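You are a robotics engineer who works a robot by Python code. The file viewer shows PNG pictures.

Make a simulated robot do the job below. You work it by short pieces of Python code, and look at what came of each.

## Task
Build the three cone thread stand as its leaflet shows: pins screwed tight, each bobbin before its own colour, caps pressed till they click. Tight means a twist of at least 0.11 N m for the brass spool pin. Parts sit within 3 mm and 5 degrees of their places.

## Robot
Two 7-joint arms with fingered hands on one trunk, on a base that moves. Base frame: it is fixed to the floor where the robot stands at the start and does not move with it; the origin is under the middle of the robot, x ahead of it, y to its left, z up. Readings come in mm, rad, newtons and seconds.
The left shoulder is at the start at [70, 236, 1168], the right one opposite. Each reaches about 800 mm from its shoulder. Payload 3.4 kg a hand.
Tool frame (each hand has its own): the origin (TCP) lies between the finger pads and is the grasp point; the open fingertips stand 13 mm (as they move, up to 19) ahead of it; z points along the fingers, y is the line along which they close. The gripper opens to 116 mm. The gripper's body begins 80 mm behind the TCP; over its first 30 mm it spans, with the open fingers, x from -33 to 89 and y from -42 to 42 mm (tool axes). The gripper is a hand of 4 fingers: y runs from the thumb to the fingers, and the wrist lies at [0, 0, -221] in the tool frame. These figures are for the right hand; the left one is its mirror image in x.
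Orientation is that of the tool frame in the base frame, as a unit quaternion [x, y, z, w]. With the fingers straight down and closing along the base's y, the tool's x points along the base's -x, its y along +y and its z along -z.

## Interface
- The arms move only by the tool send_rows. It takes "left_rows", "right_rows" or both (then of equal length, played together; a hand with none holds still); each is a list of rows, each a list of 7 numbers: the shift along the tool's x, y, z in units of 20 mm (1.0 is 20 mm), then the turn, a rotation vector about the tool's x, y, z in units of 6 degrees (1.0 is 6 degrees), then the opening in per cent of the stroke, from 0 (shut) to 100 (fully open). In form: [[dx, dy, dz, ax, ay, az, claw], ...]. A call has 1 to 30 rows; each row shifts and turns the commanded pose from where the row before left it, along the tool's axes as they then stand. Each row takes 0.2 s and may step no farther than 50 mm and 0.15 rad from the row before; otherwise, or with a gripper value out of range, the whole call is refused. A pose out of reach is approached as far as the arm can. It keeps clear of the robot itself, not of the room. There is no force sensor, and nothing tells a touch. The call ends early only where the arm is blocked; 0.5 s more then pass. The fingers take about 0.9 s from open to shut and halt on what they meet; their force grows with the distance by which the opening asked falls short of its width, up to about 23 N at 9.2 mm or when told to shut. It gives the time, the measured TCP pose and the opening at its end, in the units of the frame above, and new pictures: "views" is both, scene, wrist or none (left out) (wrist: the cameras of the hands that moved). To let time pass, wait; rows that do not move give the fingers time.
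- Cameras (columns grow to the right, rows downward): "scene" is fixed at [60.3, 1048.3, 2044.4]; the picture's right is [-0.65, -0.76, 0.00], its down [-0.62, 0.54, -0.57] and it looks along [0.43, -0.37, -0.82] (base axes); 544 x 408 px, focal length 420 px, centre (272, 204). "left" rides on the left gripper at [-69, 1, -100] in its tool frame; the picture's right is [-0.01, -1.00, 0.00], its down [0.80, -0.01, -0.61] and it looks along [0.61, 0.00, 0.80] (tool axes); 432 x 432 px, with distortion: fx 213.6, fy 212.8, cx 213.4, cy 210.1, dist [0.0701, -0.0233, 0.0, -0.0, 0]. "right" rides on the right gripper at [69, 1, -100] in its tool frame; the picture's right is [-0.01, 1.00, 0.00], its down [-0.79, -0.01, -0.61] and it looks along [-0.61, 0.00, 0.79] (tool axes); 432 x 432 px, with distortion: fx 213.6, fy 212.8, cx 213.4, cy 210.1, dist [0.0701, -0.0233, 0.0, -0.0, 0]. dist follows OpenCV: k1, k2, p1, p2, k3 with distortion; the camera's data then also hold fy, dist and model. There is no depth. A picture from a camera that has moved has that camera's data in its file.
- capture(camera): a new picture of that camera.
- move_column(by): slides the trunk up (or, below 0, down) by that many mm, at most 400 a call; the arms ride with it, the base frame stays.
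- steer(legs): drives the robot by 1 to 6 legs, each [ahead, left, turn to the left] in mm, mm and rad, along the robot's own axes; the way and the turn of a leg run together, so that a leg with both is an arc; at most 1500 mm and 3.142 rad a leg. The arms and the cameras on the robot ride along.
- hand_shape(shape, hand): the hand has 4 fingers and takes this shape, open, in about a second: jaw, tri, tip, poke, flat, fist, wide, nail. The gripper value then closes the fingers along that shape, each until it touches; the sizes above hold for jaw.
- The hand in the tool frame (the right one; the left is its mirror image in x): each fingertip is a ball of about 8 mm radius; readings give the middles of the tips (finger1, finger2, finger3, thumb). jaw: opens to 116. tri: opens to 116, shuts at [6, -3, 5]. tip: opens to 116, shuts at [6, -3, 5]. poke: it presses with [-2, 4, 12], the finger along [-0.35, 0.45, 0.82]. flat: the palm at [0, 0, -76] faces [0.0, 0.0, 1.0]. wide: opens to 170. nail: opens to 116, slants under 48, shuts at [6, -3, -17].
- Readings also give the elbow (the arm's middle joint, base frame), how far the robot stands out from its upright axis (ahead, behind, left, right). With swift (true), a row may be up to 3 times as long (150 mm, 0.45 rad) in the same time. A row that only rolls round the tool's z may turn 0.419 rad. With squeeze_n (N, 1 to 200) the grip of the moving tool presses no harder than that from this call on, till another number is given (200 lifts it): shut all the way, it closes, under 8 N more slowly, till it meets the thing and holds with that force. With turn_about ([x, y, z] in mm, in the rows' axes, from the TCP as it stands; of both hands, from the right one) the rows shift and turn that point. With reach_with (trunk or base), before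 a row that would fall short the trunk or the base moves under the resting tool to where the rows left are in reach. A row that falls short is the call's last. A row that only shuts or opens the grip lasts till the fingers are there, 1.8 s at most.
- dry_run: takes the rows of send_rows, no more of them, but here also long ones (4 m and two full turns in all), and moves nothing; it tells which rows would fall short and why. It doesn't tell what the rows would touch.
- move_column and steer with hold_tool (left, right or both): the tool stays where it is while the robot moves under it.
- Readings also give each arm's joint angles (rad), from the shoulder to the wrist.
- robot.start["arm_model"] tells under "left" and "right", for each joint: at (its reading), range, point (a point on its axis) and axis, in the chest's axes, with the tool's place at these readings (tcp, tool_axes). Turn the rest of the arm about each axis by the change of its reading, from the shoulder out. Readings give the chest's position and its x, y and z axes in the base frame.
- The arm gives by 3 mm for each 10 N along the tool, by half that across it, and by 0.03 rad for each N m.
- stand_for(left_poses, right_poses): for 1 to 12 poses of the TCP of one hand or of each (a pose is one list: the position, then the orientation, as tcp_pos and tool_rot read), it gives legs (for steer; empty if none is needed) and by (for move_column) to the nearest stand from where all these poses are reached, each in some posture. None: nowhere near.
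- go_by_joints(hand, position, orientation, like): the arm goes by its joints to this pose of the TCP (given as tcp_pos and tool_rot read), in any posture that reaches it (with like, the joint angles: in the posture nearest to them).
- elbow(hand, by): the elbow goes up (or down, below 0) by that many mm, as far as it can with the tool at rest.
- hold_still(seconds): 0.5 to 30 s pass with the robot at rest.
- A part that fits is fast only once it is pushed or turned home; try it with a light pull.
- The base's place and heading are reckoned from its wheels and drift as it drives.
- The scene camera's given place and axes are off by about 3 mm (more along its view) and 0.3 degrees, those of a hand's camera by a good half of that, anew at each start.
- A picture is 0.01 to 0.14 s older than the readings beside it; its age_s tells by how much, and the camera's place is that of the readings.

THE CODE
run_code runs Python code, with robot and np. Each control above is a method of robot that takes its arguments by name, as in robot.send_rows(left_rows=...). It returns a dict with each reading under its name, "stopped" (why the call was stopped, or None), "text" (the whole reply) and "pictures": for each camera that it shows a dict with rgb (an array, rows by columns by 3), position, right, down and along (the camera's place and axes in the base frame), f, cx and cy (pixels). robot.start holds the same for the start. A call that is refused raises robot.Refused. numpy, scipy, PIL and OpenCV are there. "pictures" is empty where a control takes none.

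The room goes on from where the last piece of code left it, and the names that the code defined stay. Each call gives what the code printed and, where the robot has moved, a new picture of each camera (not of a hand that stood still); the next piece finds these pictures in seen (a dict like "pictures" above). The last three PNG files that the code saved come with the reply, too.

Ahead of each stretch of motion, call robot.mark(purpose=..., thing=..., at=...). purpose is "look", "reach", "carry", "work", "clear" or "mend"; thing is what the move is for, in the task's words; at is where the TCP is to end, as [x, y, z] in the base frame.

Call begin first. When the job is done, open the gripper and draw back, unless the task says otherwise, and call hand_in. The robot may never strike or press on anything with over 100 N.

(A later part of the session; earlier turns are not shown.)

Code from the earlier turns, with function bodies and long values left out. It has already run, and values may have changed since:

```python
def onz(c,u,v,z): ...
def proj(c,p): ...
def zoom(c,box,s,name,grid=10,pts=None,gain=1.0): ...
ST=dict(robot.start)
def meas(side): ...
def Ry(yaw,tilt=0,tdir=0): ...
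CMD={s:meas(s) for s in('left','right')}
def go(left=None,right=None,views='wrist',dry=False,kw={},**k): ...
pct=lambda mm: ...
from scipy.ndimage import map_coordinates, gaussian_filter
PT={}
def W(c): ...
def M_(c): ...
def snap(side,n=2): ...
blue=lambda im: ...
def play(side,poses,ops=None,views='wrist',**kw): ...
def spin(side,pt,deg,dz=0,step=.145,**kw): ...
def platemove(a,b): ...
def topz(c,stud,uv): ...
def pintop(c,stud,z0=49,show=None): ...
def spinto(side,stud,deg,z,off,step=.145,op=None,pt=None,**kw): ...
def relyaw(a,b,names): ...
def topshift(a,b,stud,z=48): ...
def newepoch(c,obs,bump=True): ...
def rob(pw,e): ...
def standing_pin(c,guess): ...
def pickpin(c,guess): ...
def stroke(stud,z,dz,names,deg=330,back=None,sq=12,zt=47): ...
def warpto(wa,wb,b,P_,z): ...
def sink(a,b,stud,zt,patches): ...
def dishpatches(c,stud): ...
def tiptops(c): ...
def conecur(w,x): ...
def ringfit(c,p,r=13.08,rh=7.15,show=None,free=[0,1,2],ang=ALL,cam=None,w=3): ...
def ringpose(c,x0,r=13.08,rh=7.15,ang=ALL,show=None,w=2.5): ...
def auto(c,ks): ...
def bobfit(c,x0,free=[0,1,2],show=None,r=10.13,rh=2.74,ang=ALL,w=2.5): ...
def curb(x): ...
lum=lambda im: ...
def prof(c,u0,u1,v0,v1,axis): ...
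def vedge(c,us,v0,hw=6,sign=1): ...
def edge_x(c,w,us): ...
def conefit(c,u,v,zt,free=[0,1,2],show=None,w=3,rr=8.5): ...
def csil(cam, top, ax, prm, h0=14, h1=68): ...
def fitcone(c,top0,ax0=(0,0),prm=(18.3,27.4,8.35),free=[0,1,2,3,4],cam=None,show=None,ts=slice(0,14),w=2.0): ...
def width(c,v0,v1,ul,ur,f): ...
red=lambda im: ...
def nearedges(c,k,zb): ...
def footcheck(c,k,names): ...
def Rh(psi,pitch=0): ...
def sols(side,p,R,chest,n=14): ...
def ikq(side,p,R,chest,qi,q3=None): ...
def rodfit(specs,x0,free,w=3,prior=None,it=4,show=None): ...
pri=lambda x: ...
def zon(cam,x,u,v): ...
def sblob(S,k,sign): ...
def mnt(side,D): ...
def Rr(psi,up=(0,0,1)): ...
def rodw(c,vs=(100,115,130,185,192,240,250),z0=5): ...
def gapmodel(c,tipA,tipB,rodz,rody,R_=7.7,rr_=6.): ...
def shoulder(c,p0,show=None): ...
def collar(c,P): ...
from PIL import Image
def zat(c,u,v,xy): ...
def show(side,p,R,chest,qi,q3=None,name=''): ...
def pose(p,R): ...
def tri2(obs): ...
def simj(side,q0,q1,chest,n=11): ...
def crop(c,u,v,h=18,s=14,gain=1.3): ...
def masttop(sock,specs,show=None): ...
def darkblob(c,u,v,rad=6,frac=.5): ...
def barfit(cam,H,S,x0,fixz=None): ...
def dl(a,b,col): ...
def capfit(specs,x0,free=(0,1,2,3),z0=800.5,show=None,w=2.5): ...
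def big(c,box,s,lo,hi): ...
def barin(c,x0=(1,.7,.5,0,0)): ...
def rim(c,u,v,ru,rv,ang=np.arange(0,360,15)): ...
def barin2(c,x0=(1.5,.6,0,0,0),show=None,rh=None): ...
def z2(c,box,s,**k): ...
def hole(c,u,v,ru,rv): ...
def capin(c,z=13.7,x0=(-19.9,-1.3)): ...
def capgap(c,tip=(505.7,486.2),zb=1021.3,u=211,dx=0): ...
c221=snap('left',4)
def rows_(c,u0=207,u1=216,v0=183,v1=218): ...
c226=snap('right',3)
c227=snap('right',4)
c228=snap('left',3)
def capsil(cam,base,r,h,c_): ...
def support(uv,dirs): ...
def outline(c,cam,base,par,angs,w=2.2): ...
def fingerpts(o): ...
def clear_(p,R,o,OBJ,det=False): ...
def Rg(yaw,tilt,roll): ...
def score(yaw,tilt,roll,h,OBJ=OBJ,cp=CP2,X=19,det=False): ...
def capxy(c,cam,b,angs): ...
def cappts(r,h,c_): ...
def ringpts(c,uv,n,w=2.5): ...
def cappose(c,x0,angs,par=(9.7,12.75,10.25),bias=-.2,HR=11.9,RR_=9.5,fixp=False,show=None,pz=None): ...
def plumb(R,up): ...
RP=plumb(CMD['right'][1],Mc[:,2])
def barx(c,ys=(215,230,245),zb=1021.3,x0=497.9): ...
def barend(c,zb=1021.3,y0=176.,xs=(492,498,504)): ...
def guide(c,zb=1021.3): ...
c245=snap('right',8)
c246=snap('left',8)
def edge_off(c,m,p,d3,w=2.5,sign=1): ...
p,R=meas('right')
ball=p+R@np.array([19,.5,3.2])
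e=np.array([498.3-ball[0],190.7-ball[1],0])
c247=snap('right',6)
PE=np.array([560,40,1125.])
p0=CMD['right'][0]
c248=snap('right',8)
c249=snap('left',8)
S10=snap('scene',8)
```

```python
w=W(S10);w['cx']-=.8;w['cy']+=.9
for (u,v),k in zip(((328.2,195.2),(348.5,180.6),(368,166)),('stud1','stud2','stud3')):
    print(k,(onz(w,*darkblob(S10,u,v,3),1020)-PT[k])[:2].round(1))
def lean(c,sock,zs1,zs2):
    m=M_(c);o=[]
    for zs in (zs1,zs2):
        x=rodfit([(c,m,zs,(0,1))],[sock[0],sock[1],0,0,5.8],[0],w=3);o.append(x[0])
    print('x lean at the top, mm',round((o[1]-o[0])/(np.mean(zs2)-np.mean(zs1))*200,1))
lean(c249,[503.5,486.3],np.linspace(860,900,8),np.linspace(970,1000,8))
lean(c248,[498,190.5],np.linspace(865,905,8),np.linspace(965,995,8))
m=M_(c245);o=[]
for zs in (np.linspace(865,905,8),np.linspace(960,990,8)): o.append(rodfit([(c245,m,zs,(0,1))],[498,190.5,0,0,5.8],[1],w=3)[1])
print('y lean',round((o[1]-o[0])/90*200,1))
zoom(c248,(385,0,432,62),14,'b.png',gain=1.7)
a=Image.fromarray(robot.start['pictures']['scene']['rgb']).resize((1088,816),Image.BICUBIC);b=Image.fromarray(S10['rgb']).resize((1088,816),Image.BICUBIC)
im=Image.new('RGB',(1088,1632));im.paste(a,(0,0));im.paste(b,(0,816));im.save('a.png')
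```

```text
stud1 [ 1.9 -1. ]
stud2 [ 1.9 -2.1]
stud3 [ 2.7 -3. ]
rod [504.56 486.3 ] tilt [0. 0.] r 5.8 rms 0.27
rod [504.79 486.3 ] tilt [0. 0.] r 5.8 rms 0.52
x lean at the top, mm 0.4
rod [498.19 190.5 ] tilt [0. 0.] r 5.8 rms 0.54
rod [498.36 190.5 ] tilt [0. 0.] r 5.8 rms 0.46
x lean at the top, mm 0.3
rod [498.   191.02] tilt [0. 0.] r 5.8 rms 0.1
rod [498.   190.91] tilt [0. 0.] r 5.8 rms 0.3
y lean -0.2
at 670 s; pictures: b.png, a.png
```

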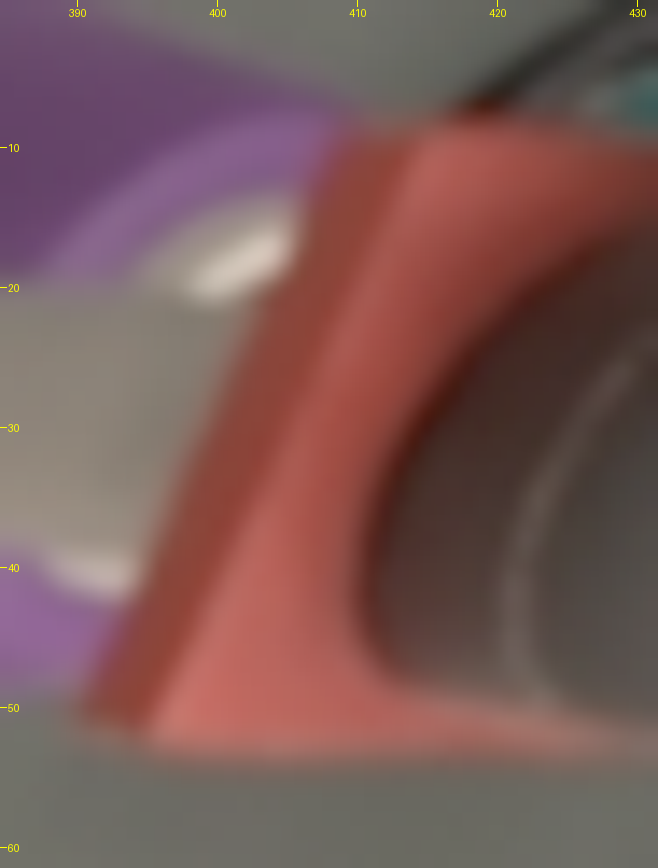

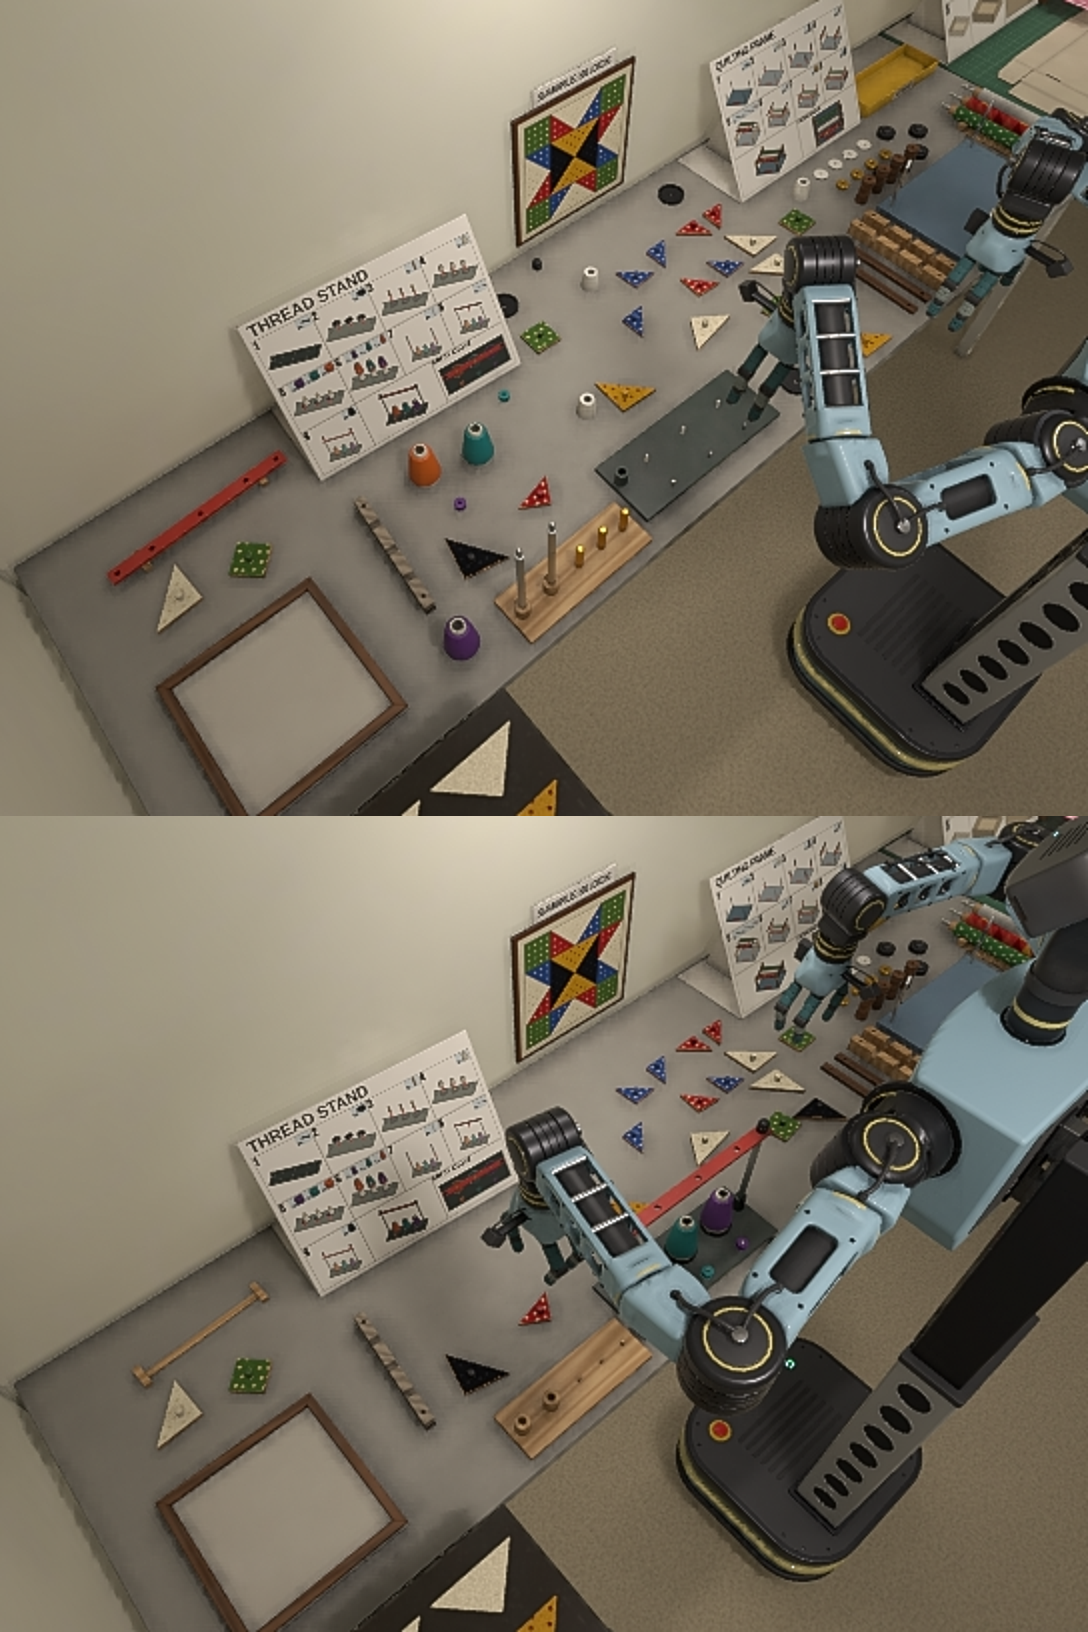

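Request:
hand_in()

```text
Handed in.
```

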